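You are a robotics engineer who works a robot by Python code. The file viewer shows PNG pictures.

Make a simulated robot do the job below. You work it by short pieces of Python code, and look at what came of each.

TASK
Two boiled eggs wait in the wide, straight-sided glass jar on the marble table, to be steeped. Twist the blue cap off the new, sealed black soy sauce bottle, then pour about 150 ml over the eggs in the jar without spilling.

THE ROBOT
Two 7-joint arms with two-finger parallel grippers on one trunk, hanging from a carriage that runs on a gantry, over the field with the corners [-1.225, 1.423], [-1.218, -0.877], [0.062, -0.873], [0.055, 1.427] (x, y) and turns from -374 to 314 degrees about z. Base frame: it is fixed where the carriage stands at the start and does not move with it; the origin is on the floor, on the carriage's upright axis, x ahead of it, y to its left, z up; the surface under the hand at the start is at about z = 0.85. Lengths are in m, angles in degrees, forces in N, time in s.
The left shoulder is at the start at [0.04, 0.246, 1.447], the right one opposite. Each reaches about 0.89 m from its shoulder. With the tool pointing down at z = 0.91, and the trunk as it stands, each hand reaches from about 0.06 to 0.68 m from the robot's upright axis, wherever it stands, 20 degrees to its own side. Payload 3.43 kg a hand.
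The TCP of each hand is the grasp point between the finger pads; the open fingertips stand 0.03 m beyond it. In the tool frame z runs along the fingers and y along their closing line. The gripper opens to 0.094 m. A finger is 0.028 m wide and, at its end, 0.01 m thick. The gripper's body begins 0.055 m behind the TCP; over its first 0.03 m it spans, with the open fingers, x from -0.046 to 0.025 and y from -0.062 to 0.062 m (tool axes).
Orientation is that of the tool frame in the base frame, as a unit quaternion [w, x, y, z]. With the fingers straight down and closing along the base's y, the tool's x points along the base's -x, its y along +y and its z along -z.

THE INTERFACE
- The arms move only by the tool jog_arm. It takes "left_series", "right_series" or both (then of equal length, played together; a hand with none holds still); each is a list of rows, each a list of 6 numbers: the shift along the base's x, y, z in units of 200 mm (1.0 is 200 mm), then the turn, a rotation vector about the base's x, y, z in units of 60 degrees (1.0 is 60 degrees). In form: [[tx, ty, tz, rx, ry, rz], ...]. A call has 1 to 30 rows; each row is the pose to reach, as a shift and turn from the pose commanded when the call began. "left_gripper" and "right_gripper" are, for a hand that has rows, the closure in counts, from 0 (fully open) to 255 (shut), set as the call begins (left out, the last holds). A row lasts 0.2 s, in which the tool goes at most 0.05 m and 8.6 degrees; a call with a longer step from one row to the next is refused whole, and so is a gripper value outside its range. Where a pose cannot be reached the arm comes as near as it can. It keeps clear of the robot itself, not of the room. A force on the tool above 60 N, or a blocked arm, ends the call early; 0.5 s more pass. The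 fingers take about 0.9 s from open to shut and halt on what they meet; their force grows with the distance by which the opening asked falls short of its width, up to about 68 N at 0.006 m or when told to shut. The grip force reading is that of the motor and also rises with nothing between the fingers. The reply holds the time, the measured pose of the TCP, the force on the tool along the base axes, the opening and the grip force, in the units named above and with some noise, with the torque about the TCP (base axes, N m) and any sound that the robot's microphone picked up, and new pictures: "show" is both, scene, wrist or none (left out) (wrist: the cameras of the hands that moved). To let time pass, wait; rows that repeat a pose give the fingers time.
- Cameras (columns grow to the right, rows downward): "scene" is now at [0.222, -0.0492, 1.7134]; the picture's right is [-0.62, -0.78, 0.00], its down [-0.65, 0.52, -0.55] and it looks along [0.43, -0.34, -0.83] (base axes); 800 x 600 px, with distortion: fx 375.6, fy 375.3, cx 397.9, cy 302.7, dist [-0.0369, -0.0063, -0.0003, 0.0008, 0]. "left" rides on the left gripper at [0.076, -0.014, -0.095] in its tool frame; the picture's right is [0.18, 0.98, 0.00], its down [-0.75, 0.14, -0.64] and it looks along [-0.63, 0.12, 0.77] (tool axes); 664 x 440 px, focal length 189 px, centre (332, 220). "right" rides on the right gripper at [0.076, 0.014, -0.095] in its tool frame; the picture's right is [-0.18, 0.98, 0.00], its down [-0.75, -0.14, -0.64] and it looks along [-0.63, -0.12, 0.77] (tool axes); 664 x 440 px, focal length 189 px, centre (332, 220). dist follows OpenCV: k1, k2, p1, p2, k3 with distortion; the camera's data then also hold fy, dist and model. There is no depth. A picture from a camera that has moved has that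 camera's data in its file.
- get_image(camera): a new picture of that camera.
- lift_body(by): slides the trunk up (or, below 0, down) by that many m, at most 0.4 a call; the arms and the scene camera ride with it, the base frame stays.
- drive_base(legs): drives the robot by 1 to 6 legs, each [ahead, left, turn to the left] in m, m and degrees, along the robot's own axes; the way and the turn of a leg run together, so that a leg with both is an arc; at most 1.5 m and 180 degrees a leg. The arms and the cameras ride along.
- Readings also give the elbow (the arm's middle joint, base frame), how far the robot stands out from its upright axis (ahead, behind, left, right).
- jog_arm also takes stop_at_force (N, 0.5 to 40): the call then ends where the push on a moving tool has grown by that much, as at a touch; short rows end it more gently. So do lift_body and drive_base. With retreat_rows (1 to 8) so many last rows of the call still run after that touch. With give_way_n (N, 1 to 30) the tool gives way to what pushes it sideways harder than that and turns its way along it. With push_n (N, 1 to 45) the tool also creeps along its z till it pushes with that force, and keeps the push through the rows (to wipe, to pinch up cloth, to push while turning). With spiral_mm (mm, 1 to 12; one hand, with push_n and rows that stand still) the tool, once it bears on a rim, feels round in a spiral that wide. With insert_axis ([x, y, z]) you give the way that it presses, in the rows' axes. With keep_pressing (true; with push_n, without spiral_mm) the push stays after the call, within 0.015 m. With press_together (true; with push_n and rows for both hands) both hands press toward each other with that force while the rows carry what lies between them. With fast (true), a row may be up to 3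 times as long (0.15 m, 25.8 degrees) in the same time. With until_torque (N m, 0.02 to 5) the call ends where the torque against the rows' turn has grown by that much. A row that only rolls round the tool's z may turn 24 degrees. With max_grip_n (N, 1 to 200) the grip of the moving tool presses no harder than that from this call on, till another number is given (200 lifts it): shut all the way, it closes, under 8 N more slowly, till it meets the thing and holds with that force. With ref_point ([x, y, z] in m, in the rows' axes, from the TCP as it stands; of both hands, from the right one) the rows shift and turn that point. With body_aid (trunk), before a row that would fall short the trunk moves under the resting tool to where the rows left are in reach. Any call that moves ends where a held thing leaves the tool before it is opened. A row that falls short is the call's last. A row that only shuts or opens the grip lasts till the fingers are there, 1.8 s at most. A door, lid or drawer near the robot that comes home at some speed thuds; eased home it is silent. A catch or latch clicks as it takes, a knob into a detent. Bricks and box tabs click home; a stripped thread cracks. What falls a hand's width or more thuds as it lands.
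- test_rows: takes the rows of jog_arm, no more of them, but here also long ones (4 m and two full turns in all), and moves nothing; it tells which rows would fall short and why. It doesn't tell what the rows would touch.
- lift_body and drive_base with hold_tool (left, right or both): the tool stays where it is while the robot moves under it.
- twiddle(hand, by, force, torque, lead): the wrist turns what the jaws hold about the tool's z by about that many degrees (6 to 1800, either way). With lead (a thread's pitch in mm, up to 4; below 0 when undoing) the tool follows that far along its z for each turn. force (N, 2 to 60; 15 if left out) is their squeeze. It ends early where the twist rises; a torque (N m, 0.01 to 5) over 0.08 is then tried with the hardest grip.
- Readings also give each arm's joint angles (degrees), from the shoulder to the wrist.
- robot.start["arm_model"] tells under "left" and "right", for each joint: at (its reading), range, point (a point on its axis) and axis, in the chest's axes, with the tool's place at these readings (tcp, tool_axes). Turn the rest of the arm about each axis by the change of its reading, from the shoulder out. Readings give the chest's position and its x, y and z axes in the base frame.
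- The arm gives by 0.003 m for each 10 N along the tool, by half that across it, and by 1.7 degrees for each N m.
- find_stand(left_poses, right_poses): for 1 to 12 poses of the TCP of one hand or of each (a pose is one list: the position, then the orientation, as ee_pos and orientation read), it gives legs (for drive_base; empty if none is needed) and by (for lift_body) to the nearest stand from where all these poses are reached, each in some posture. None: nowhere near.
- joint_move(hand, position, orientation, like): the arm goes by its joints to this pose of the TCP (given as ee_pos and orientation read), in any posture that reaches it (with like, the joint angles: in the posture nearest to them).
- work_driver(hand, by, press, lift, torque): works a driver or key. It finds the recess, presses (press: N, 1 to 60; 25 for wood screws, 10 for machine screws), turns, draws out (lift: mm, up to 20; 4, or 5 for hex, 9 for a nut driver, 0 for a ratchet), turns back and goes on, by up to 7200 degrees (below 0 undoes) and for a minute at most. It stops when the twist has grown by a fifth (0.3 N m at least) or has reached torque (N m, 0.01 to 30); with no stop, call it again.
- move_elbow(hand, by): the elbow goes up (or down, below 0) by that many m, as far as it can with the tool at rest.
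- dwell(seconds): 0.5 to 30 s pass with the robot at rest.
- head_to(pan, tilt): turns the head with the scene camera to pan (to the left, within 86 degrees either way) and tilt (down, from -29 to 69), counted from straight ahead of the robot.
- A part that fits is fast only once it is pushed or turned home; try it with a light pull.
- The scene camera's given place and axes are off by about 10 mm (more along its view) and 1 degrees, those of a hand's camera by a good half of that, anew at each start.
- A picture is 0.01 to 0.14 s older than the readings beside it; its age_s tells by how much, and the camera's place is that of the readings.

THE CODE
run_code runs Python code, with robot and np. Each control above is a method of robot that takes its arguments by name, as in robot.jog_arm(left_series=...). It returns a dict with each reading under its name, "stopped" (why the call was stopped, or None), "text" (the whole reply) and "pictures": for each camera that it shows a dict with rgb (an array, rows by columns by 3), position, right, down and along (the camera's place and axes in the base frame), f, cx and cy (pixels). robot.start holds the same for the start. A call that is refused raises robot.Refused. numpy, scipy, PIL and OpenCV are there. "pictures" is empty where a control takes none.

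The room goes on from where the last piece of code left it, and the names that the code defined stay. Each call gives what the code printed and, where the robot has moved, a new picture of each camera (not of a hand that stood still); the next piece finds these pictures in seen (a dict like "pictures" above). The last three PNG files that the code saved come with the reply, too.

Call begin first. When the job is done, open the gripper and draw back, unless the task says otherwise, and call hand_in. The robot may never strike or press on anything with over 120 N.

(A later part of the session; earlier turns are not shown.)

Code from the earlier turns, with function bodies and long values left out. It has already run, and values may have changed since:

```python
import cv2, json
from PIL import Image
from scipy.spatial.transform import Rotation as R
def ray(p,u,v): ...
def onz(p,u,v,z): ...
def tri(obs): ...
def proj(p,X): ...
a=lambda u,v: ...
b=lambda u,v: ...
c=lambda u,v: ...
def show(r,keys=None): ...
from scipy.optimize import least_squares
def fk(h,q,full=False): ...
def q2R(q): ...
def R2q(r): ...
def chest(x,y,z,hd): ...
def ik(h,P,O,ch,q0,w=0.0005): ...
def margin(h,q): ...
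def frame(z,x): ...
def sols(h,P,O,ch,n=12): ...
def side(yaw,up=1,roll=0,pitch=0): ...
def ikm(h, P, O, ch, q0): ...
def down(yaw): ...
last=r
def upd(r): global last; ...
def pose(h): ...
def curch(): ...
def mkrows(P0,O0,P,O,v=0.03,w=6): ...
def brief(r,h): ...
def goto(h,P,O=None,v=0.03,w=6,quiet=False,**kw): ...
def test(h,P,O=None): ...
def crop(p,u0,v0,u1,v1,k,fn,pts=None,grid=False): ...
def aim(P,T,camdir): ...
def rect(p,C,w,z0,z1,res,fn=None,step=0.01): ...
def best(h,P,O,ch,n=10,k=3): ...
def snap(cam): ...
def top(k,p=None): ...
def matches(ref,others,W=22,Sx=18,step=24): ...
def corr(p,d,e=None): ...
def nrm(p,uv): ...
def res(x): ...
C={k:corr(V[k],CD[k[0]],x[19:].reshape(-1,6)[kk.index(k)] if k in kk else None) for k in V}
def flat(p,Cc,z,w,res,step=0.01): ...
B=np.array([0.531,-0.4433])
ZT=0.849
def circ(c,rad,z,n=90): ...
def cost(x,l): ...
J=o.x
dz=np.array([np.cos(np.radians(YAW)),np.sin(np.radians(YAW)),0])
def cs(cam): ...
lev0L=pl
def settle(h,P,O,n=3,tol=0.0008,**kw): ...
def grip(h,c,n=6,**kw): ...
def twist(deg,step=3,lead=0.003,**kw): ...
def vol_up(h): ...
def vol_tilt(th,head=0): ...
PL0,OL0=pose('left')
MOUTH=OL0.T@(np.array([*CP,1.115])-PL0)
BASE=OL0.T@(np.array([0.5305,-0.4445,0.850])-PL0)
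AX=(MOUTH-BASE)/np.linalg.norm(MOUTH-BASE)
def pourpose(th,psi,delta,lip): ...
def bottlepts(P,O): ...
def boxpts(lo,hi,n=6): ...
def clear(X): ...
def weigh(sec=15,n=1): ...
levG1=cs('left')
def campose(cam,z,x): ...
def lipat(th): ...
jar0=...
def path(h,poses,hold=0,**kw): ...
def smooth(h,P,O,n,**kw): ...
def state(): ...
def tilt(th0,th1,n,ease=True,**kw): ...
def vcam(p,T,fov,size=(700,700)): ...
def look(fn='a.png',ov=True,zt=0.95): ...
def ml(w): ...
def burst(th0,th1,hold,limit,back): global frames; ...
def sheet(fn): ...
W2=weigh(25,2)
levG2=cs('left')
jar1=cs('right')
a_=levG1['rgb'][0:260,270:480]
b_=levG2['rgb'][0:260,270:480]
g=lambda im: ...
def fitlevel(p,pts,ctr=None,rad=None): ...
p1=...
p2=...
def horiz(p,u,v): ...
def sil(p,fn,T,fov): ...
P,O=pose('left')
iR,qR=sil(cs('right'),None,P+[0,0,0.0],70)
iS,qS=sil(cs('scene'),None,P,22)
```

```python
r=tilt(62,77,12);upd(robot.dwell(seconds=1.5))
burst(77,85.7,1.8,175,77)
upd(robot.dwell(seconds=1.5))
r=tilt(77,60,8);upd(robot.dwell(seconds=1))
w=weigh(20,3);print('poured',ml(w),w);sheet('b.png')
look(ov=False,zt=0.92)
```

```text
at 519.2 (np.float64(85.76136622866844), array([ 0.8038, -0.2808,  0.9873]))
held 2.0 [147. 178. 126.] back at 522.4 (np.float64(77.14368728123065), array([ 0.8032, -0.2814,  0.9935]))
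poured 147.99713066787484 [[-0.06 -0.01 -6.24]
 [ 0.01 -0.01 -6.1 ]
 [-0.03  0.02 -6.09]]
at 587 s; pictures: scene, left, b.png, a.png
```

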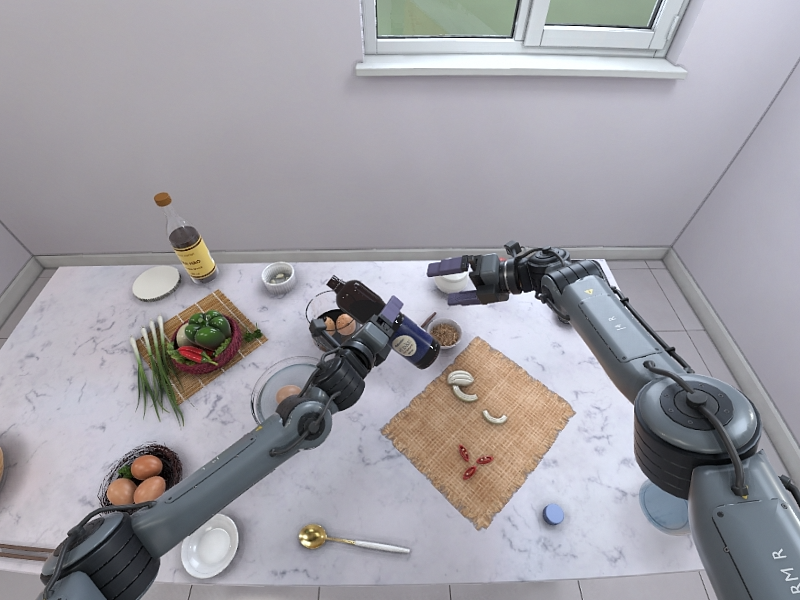

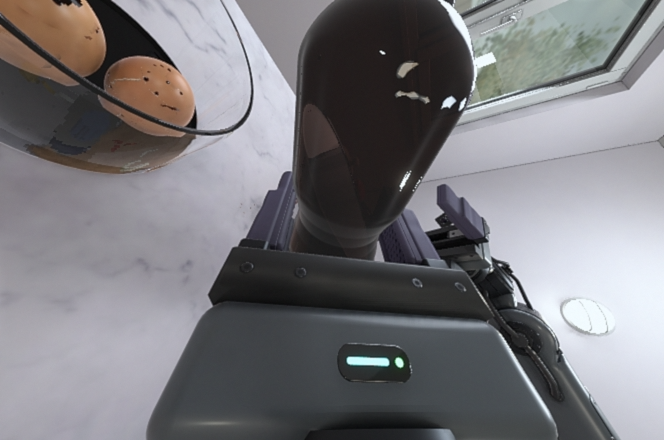

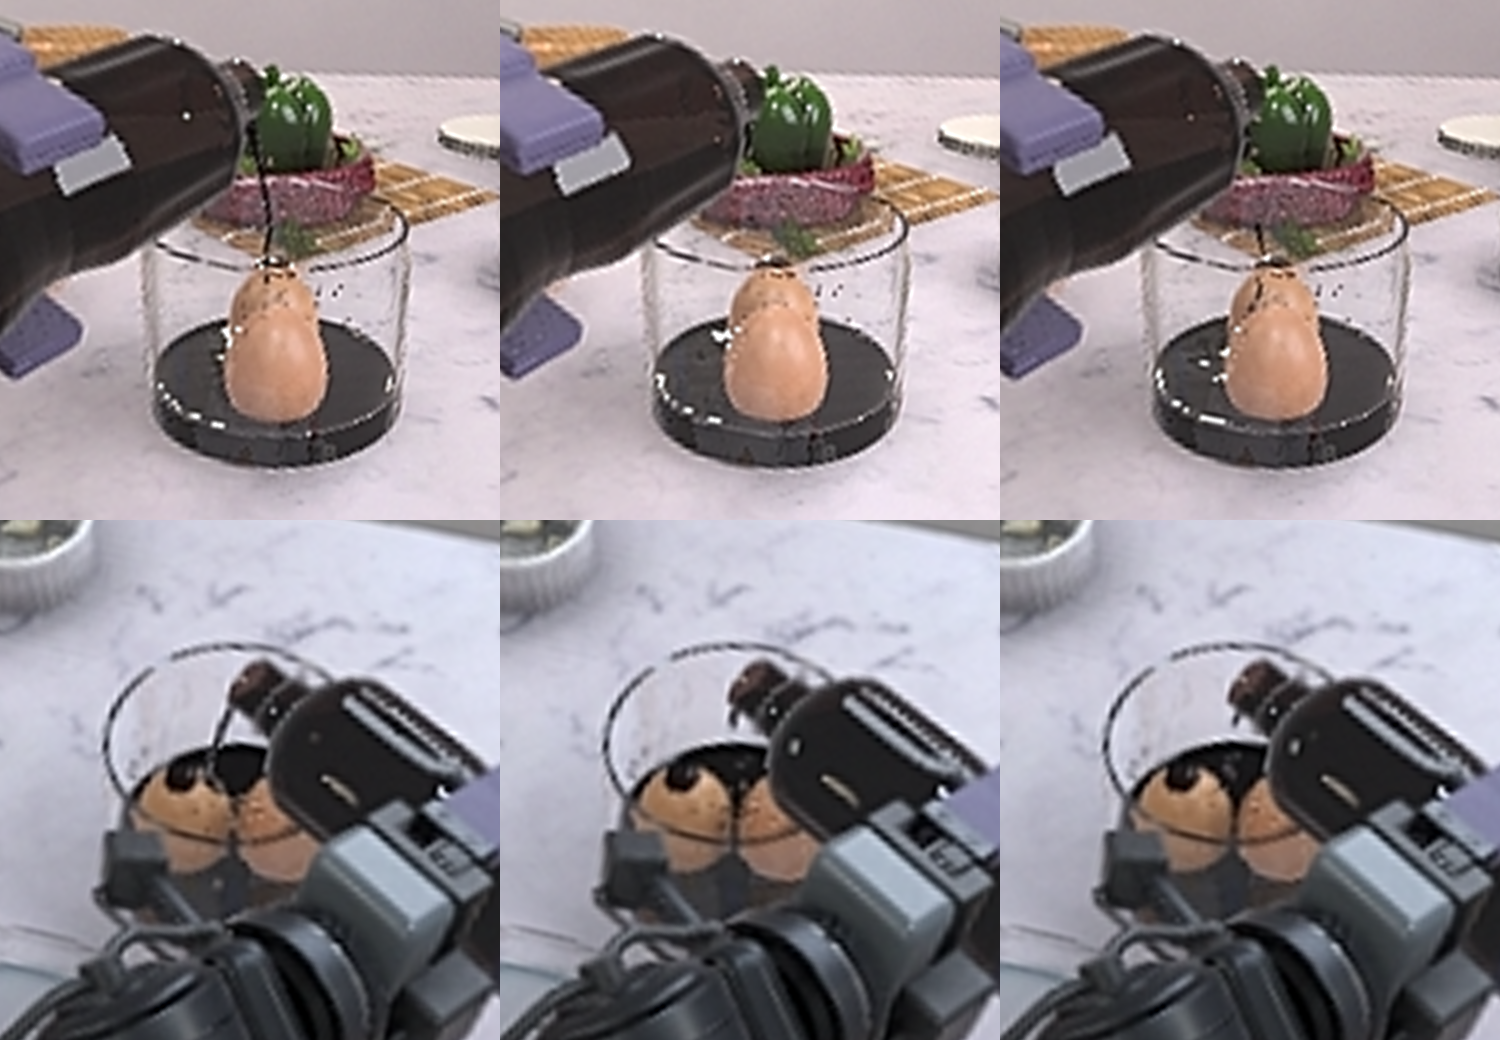

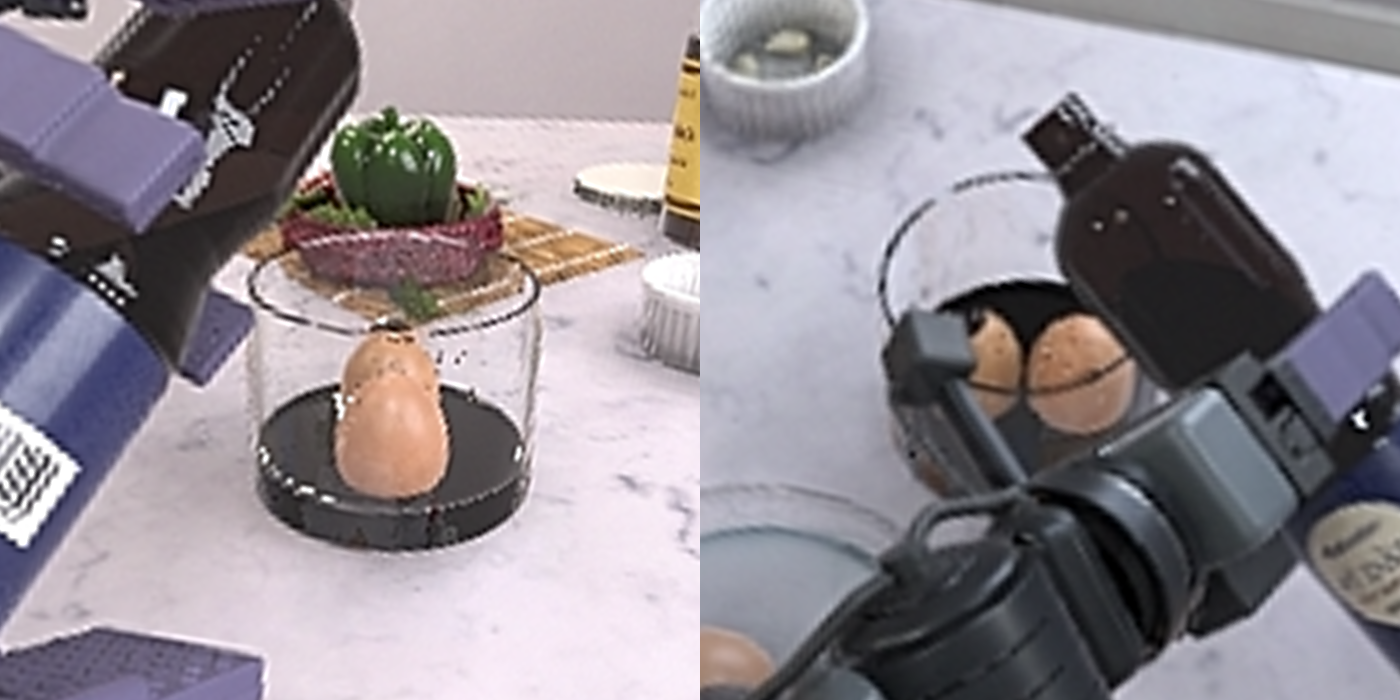

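```python
r=tilt(60,0,28);upd(robot.dwell(seconds=1))
r=smooth('left',PL0+[0,0,0.06],OL0,22);brief(r,'left')
upd(robot.dwell(seconds=2))
W3=weigh(25,2);print(W3,ml(W3))
jar2=cs('right')
Image.fromarray(np.hstack([rect(jar1,J,0.07,0.80,0.92,0.0002,step=0.005),rect(jar2,J,0.07,0.80,0.92,0.0002,step=0.005)])).save('b.png')
Pq=np.array([0.60,-0.66,1.13]);Oq=aim(Pq,[0.54,-0.44,0.98],[0,0,-1]);test('right',Pq,Oq)
```

```text
t 598.9 stopped None left [ 0.5294 -0.4437  1.0466] [ 0.212  0.674 -0.212  0.675] F [-0.2, -0.8, -6.1] M [-0.02, 0.03, -0.01] open 0.0666 38.8 q [49.3, 30.2, -106.2, 108.7, 55.5, -26.1, -141.5]
[[-0.04 -0.02 -6.14]
 [-0.03 -0.03 -6.09]] 150.46568563388138
every row is in reach
at 651 s; pictures: scene, left, b.png
```

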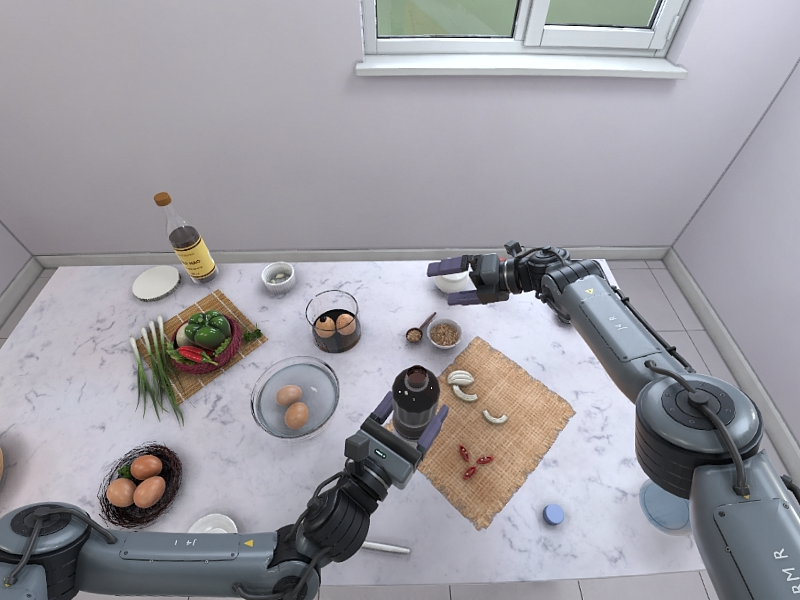

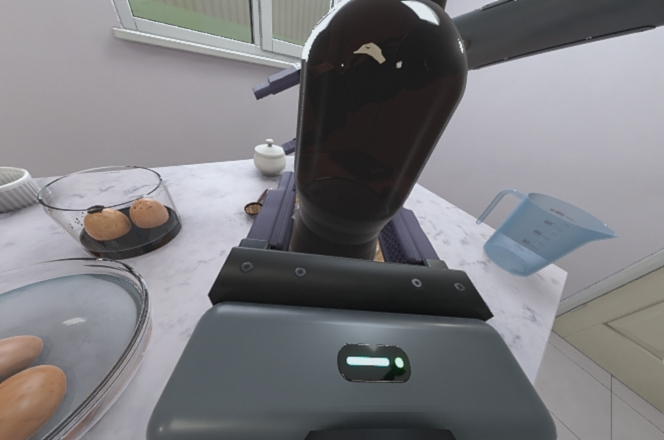

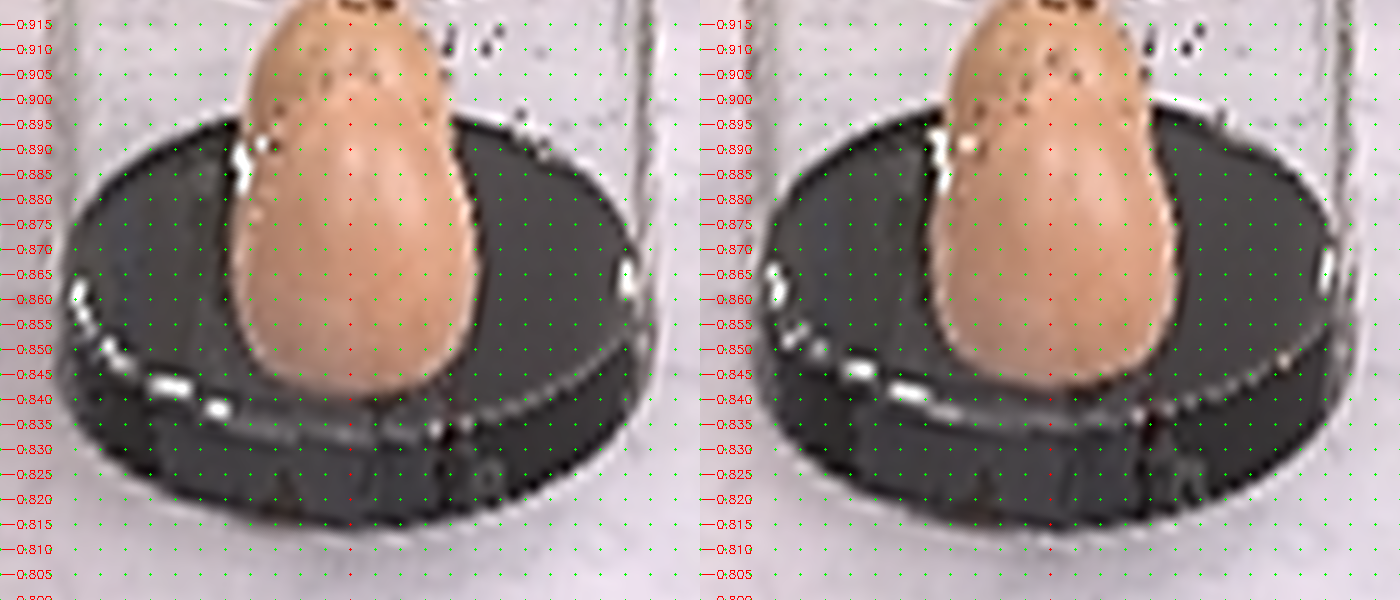

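```python
r=goto('right',[0.76,-0.60,1.12],pose('right')[1],v=0.02)
vs=[]
for Pq in ([0.66,-0.60,1.17],[0.45,-0.62,1.17]):
    Pq=np.array(Pq);Oq=aim(Pq,[0.53,-0.445,1.02],[0,0,-1]);
    P0,O0=pose('right');t=robot.test_rows(right_series=mkrows(P0,O0,Pq,Oq,0.05,8))['text'];print(t)
    if 'every row' in t:
        r=goto('right',Pq,Oq);upd(robot.dwell(seconds=0.5));vs.append(cs('right'))
Pn,On=pose('left')
Image.fromarray(np.hstack([rect(p,Pn,0.07,0.88,1.20,0.0003) for p in vs])).save('a.png')
print(Pn,[p['position'] for p in vs])
```

```text
t 652.7 stopped None right [ 0.7606 -0.5991  1.119 ] [-0.506  0.852 -0.067  0.116] F [-0.4, 0.1, 0.3] M [-0.02, -0.02, -0.04] open 0.0934 0.2 q [89.2, 36.8, -109.8, 56.3, -13.2, 50.3, -26.0]
every row is in reach
t 656.0 stopped None right [ 0.6581 -0.6015  1.1694] [-0.19   0.808 -0.382 -0.407] F [0.1, -0.4, -0.2] M [-0.03, -0.01, -0.03] open 0.0934 0.1 q [103.3, 14.2, -146.8, 38.3, -27.5, 104.1, 27.8]
every row is in reach
t 659.8 stopped None right [ 0.4507 -0.6187  1.1675] [ 0.368 -0.486  0.755  0.241] F [0.7, -0.3, 0.2] M [0.0, -0.01, 0.03] open 0.0934 0.0 q [102.6, 87.3, -103.8, 134.8, -38.1, 14.5, 78.1]
[ 0.5296 -0.4438  1.0464] [array([ 0.7251, -0.7026,  1.1632]), array([ 0.3886, -0.7221,  1.1625])]
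at 660 s; pictures: scene, right, a.png
```

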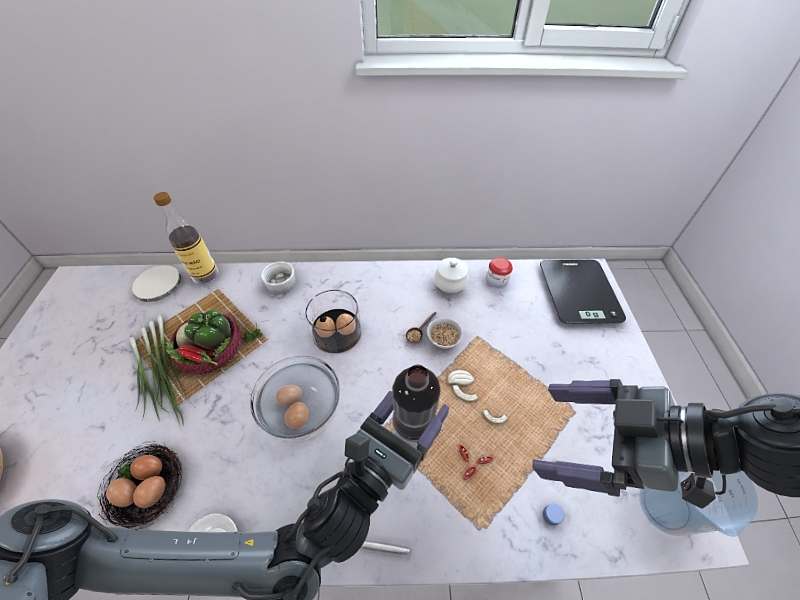

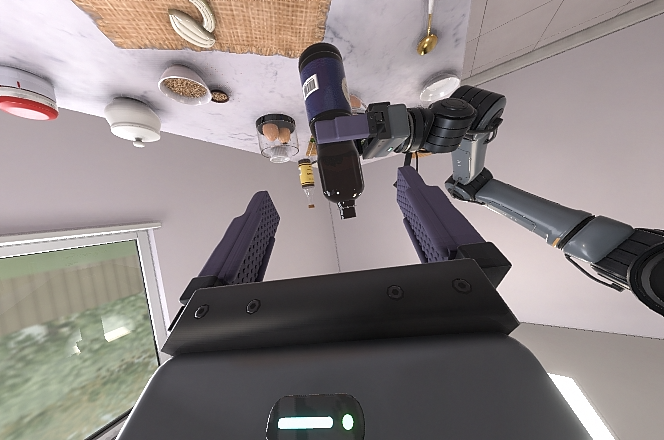

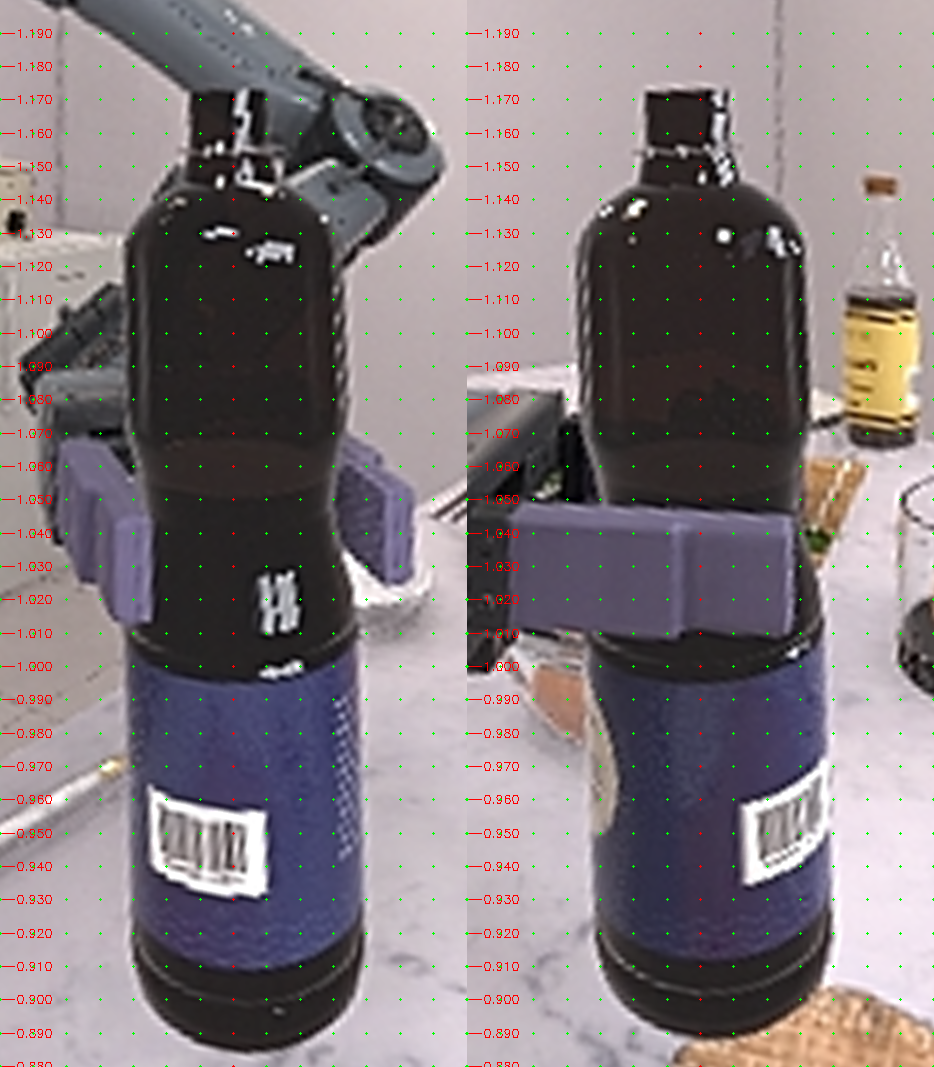

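```python
ax=np.array([-0.0345,0.005,1]);ax/=np.linalg.norm(ax)
Rc=R.align_vectors([[0,0,1]],[ax])[0].as_matrix();OD=Rc@On
PD=np.array([0.531,-0.4433,1.0])
r=goto('left',PD,OD,v=0.008,w=1)
settle('left',PD,OD,n=2,tol=0.0015)
p=cs('right');Image.fromarray(rect(p,PD,0.07,0.82,1.14,0.0003)).save('a.png')
r=goto('left',PD+[0,0,-0.022],OD,v=0.001,stop_at_force=4,quiet=True)
w=weigh(2);print(w);brief(last,'left')
```

```text
t 662.0 stopped None left [ 0.5313 -0.442   0.9991] [ 0.214  0.686 -0.21   0.662] F [-0.7, -0.6, -5.7] M [0.0, -0.03, 0.0] open 0.0665 38.6 q [46.6, 28.4, -107.4, 102.3, 55.3, -23.2, -137.9]
t 663.4 stopped None left [ 0.5307 -0.4431  1.    ] [ 0.214  0.686 -0.21   0.663] F [-0.4, 0.3, -5.8] M [-0.02, 0.0, -0.01] open 0.0665 38.0 q [46.6, 28.3, -107.3, 102.3, 55.3, -23.3, -138.0]
clock: 667.3
left_ee_pos: [0.5317, -0.4433, 0.9863]
left_orientation: [0.214, 0.686, -0.21, 0.663]
left_force: [-0.7, 0.3, -4.6]
left_moment: [-0.03, -0.02, 0.0]
left_opening: 0.0665
left_finger_force: 39.0
left_joint angles: [46.1, 27.3, -108.3, 99.5, 56.1, -22.0, -136.8]
left_elbow: [0.3118, -0.0295, 1.1153]
right_ee_pos: [0.451, -0.6187, 1.1676]
right_orientation: [0.368, -0.487, 0.755, 0.24]
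right_force: [-0.1, -0.3, 0.2]
right_moment: [0.03, -0.02, 0.0]
right_opening: 0.0934
right_finger_force: 0.0
right_joint angles: [102.4, 87.3, -104.0, 134.7, -37.9, 14.3, 77.9]
right_elbow: [0.1368, -0.9899, 1.3429]
left joints allow a turn about the tool's z of: [50.0, -360.0]
trunk travel left (down, up): [-0.492, 0.289]
robot x, y, heading: [0.0494, -0.4062, 0.2]
stands out: [0.531, 0.094, 0.449, 0.654]
chest position: [0.0503, -0.4029, 1.3398]
chest axes: [[1.0, -0.0056, -0.0002], [0.0056, 1.0, 0.0], [0.0002, 0.0, 1.0]]
head pan, tilt: [-0.1, 52.0]
stopped in row 17 (left hand): the force on the tool changed by as much as was asked; the commanded pose now lies on the row's line, as far along as the tool got
[[ 0.4   0.06 -4.33]]
t 669.3 stopped None left [ 0.5316 -0.4433  0.9865] [ 0.214  0.686 -0.21   0.663] F [0.1, -0.7, -5.8] M [0.02, -0.04, 0.01] open 0.0665 39.3 q [46.0, 27.3, -108.3, 99.5, 56.1, -22.0, -136.9]
at 669 s; pictures: scene, left, a.png
```

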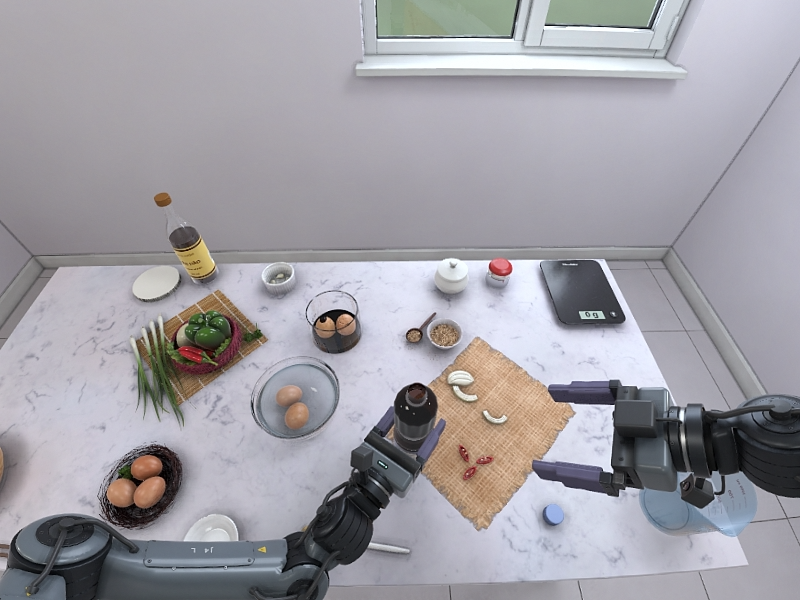

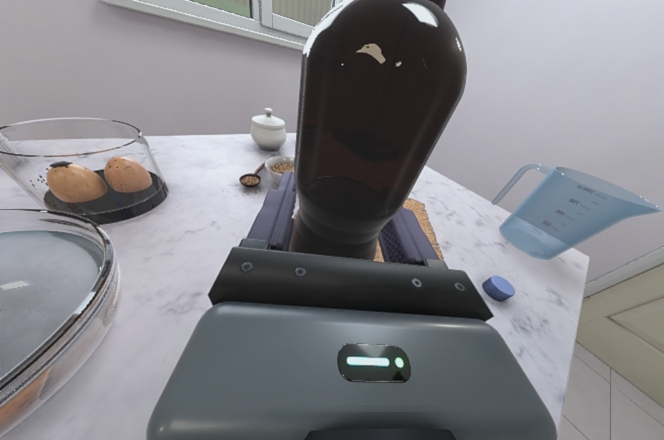

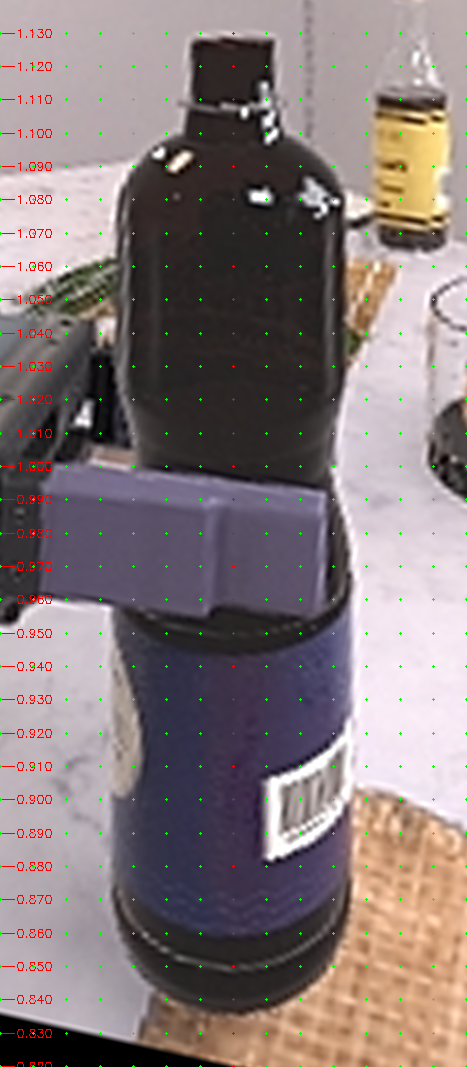

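```python
for i in range(4):
    fz=weigh(1)[0,2];print(fz)
    if fz>-1.0:break
    upd(robot.jog_arm(left_series=[[0,0,-0.0006/0.2,0,0,0]]*2))
r=grip('left',255,n=5,max_grip_n=8)
r=grip('left',50,n=6)
r=grip('left',0,n=5)
p=cs('right');Image.fromarray(rect(p,PD,0.07,0.82,1.14,0.0003)).save('a.png')
```

```text
-4.66
-1.97
-1.16
2.87
t 676.2 stopped None left [ 0.5325 -0.4438  0.9868] [ 0.216  0.688 -0.209  0.661] F [-1.3, -0.2, 3.0] M [0.02, 0.01, -0.02] open 0.0682 11.2 q [46.0, 27.3, -108.2, 99.6, 55.8, -22.2, -136.4]
[-1.09, 0.2, 2.73]
t 679.4 stopped None left [ 0.5324 -0.4437  0.987 ] [ 0.215  0.688 -0.209  0.661] F [-0.9, -0.8, 0.3] M [0.0, -0.02, -0.02] open 0.0773 0.0 q [46.0, 27.4, -108.1, 99.7, 55.8, -22.2, -136.5]
[0.05, 0.0, -0.21]
t 681.0 stopped None left [ 0.5324 -0.4437  0.987 ] [ 0.215  0.688 -0.209  0.661] F [-1.0, 0.4, 0.3] M [0.01, -0.04, -0.01] open 0.0938 0.0 q [46.0, 27.4, -108.1, 99.7, 55.8, -22.2, -136.5]
[-0.18, 0.25, 0.02]
at 681 s; pictures: scene, left, a.png
```

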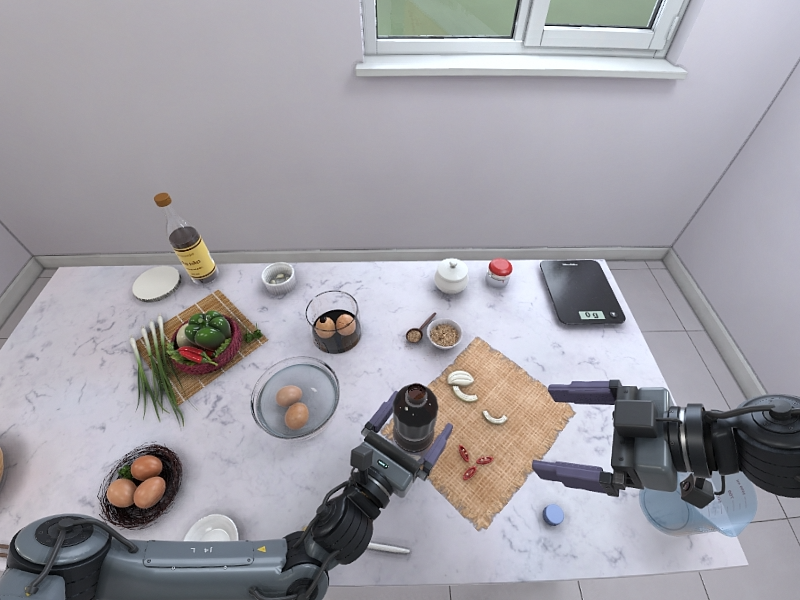

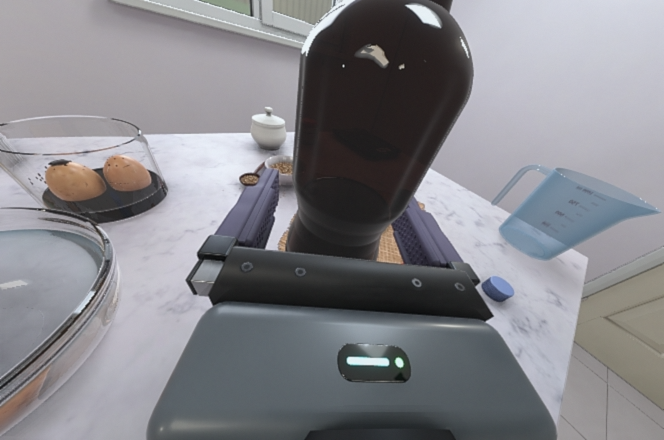

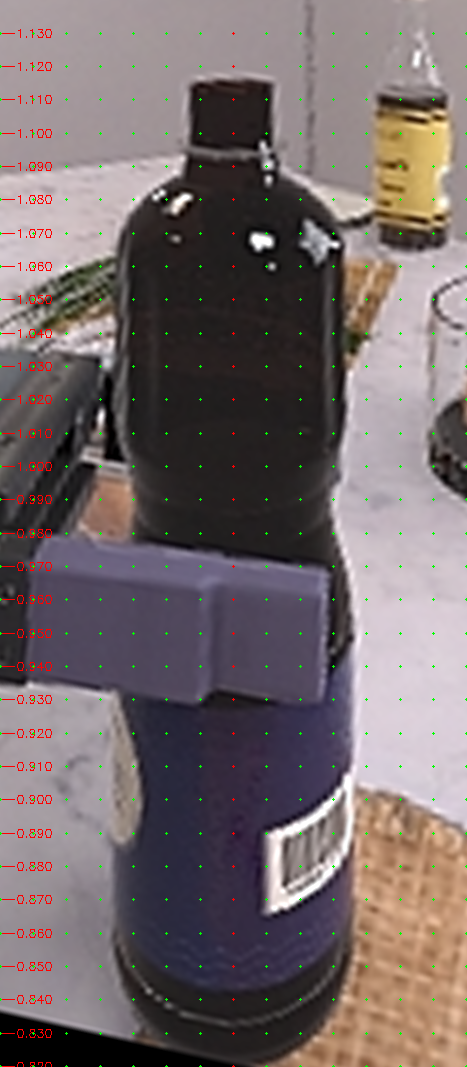

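```python
Pn,On=pose('left')
r=goto('left',Pn-0.10*dz,On,v=0.012,stop_at_force=4)
upd(robot.dwell(seconds=0.5))
pl=cs('left');Image.fromarray(np.hstack([rect(lev0L,B,0.07,0.82,1.14,0.0003),rect(pl,B,0.07,0.82,1.14,0.0003)])).save('a.png')
r=goto('left',Pn-0.10*dz+[0,0.05,0.06],On,v=0.02)
r=upd(robot.lift_body(by=0.11));print(r['stopped'],r['chest position'],r['left_ee_pos'],r['right_ee_pos'])
Pq=np.array([0.72,-0.37,1.19]);Oq=aim(Pq,[0.78,-0.29,0.93],[0,0,-1])
test('right',[0.62,-0.56,1.26],Oq)
```

```text
t 686.0 stopped None left [ 0.4506 -0.3859  0.9854] [ 0.215  0.687 -0.209  0.662] F [0.9, -0.4, 0.9] M [-0.01, 0.0, -0.01] open 0.0938 0.0 q [40.6, 36.9, -114.4, 112.5, 65.8, -16.2, -146.9]
t 687.7 stopped None left [ 0.4512 -0.3366  1.0474] [ 0.216  0.688 -0.209  0.661] F [-0.3, -1.2, 0.6] M [0.01, 0.03, 0.03] open 0.0938 0.0 q [47.0, 49.3, -115.7, 126.8, 62.8, -17.4, -147.6]
None [0.0498, -0.4034, 1.4483] [0.4513, -0.3352, 1.1564] [0.4511, -0.6192, 1.278]
every row is in reach
at 690 s; pictures: scene, right, left, a.png
```

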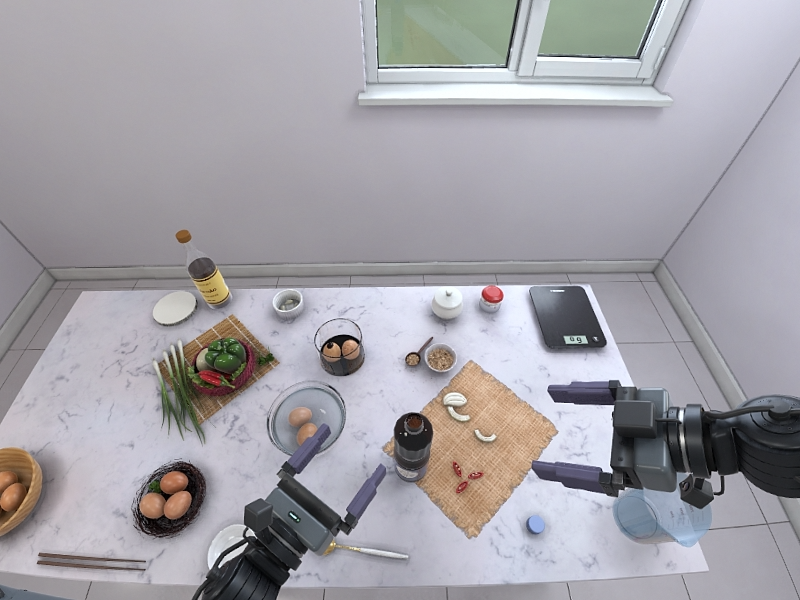

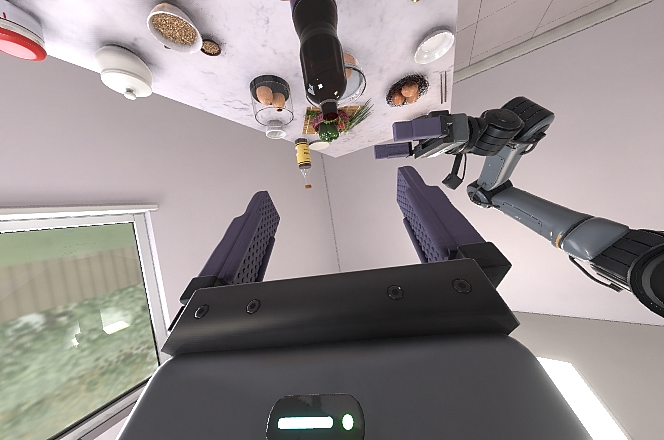

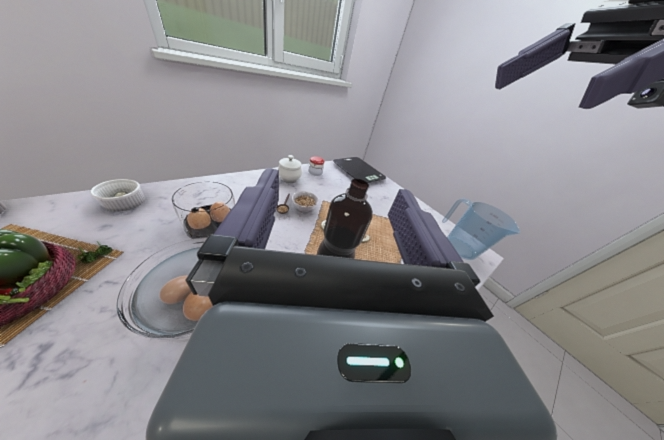

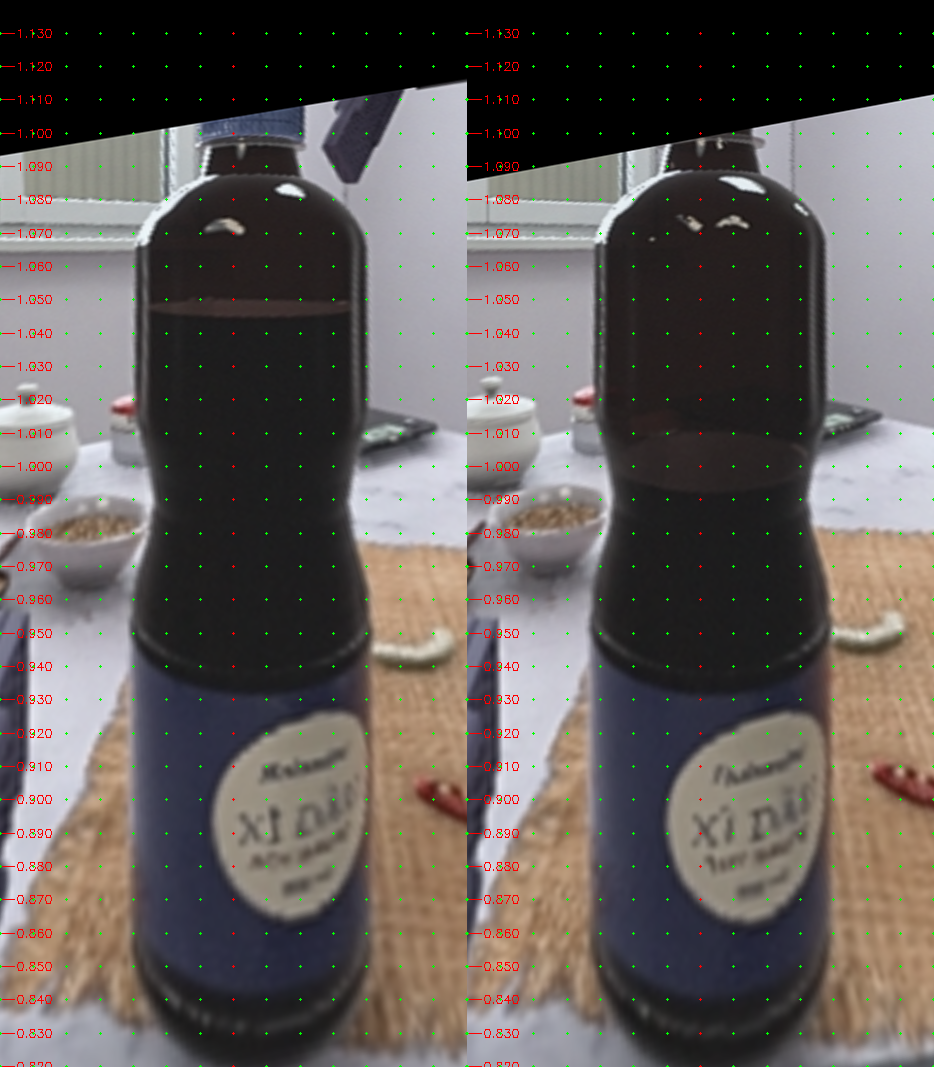

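```python
r=goto('left',[0.44,-0.24,1.17],On,v=0.02)
r=goto('right',[0.62,-0.56,1.26],Oq)
Pq=np.array([0.71,-0.39,1.19]);Oq=aim(Pq,[0.81,-0.25,0.93],[0,0,-1])
P0,O0=pose('right');t=robot.test_rows(right_series=mkrows(P0,O0,Pq,Oq,0.05,8))['text'];print(t)
if 'every row' in t: r=goto('right',Pq,Oq)
upd(robot.dwell(seconds=0.5));pe=cs('right')
Image.fromarray(np.hstack([flat(C['R5'],J,ZT,0.19,0.0005,step=1),flat(pe,J,ZT,0.19,0.0005,step=1)])).save('a.png')
r=goto('right',[0.60,-0.58,1.27],Oq)
r=goto('right',[0.44,-0.70,1.27],down(70))
upd(robot.dwell(seconds=0.5));se=cs('scene')
Image.fromarray(np.hstack([flat(C['S2'],[0.68,-0.38],ZT,0.34,0.0009,step=1),flat(se,[0.68,-0.38],ZT,0.34,0.0009,step=1)])).save('b.png')
```

```text
t 691.0 stopped None left [ 0.4392 -0.2394  1.1719] [ 0.215  0.687 -0.209  0.661] F [-0.6, -0.1, 0.8] M [-0.02, -0.03, 0.04] open 0.0938 0.0 q [49.4, 68.4, -118.1, 132.0, 56.7, -5.8, -139.7]
t 692.6 stopped None right [ 0.6193 -0.5626  1.2575] [ 0.164 -0.438  0.88   0.081] F [-0.1, -0.5, 0.2] M [0.04, -0.03, 0.0] open 0.0934 0.2 q [107.4, 39.1, -105.5, 96.2, -62.9, 11.0, 97.1]
every row is in reach
t 694.6 stopped None right [ 0.7099 -0.3881  1.1923] [ 0.255 -0.44   0.851  0.131] F [0.3, -0.7, 0.2] M [0.03, 0.01, -0.02] open 0.0934 0.1 q [93.4, 14.4, -104.1, 68.8, -45.2, 6.7, 94.1]
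t 697.2 stopped None right [ 0.6028 -0.5791  1.2678] [ 0.26  -0.439  0.85   0.134] F [0.0, 0.0, 0.5] M [-0.01, 0.01, -0.01] open 0.0934 0.1 q [103.7, 52.9, -101.6, 106.8, -52.8, 7.4, 93.0]
t 699.1 stopped None right [ 0.44   -0.7004  1.2708] [ 0.    -0.571  0.821 -0.003] F [0.5, 0.0, -0.3] M [0.0, -0.03, 0.01] open 0.0934 0.0 q [131.2, 56.6, -123.8, 126.3, -79.0, 18.1, 84.8]
at 700 s; pictures: scene, right, left, a.png, b.png
```

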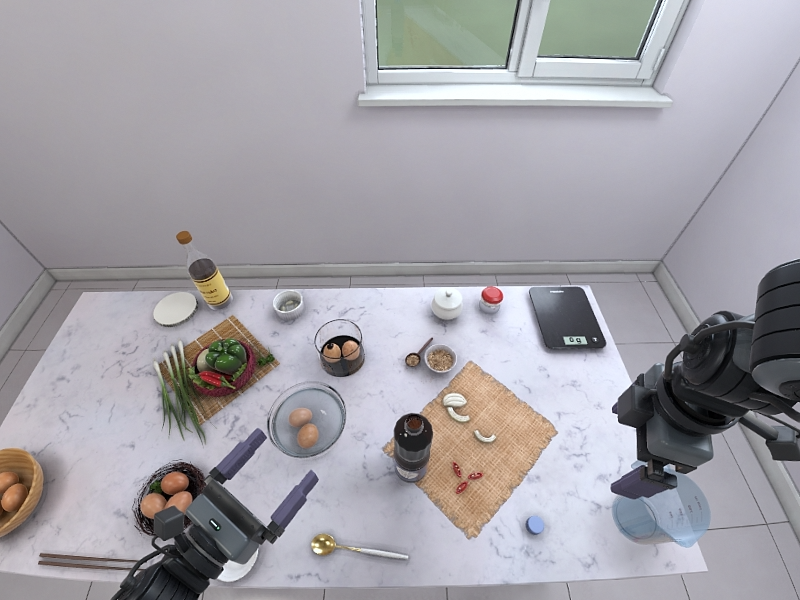

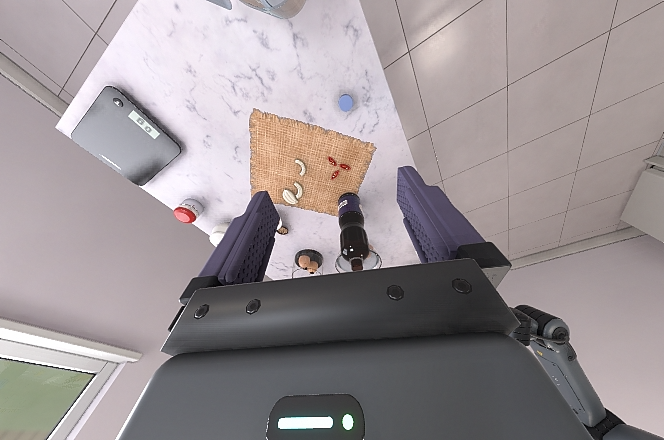

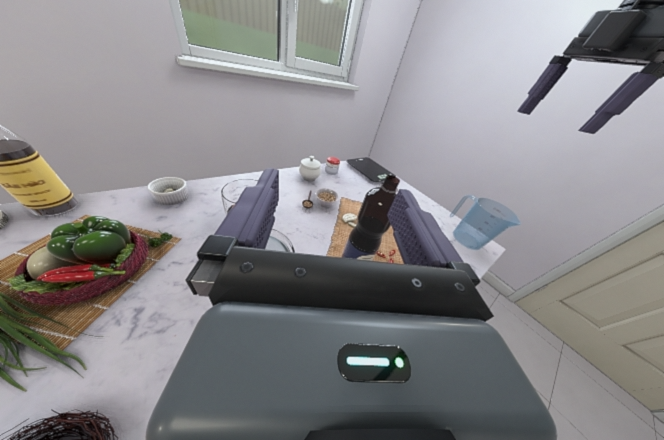

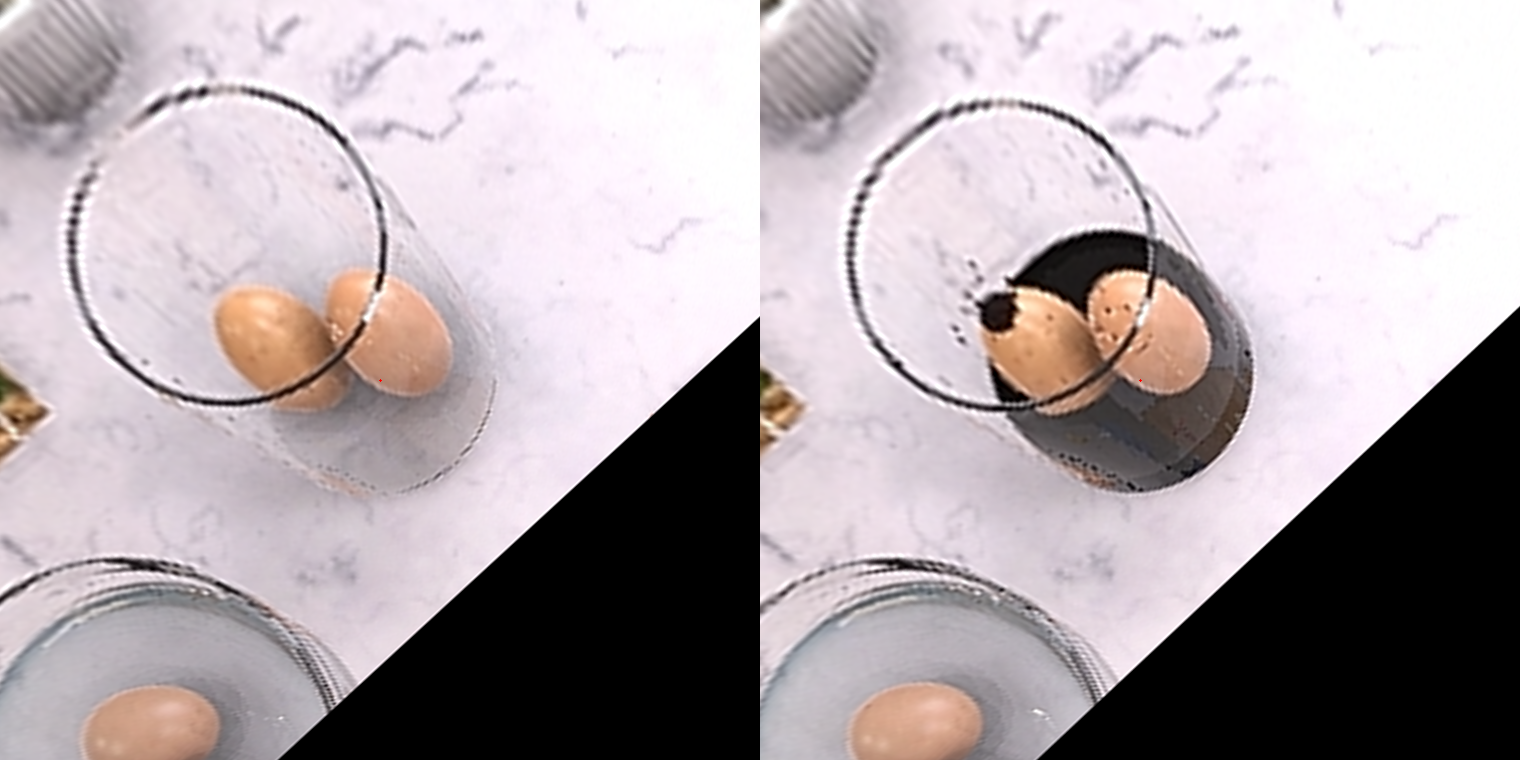

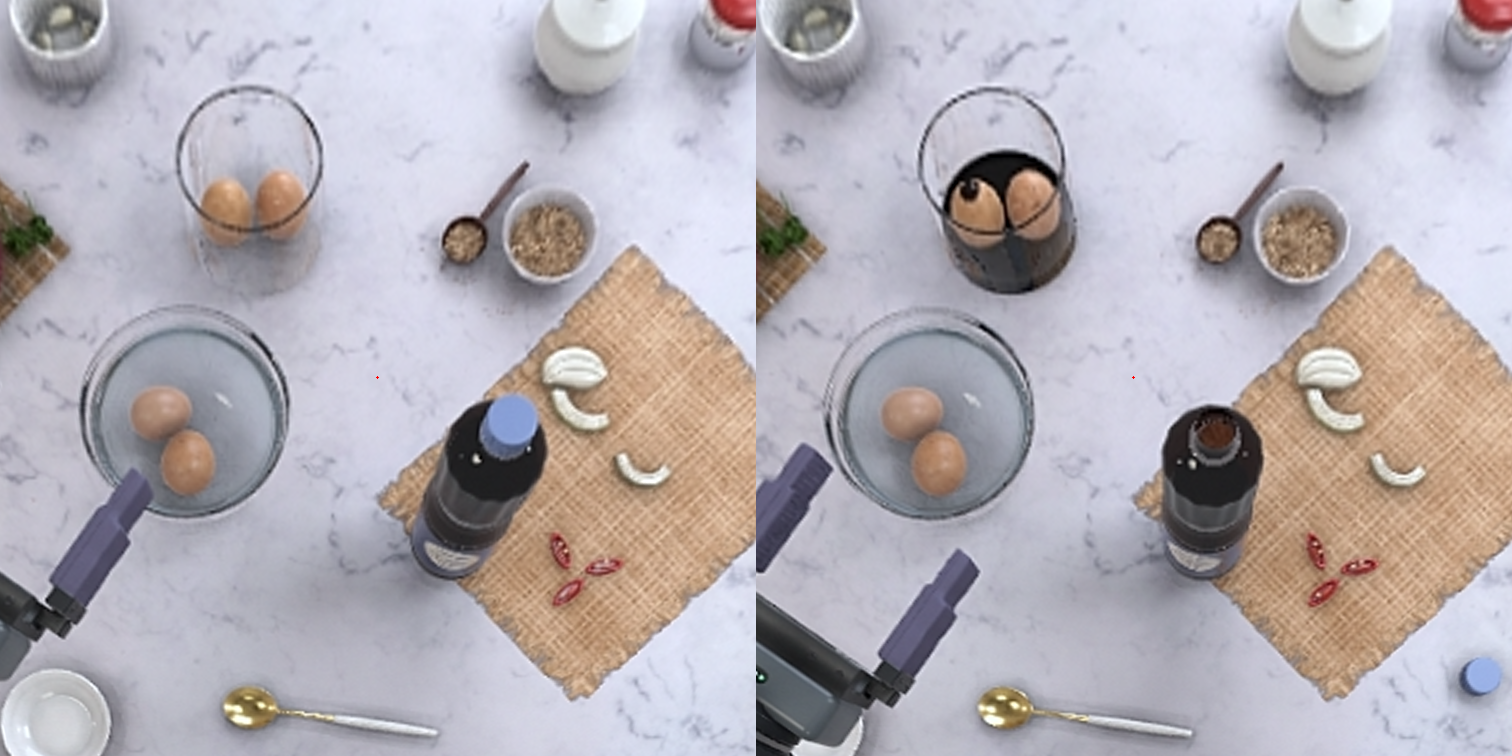

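Request:
hand_in()

```text
Handed in.
```

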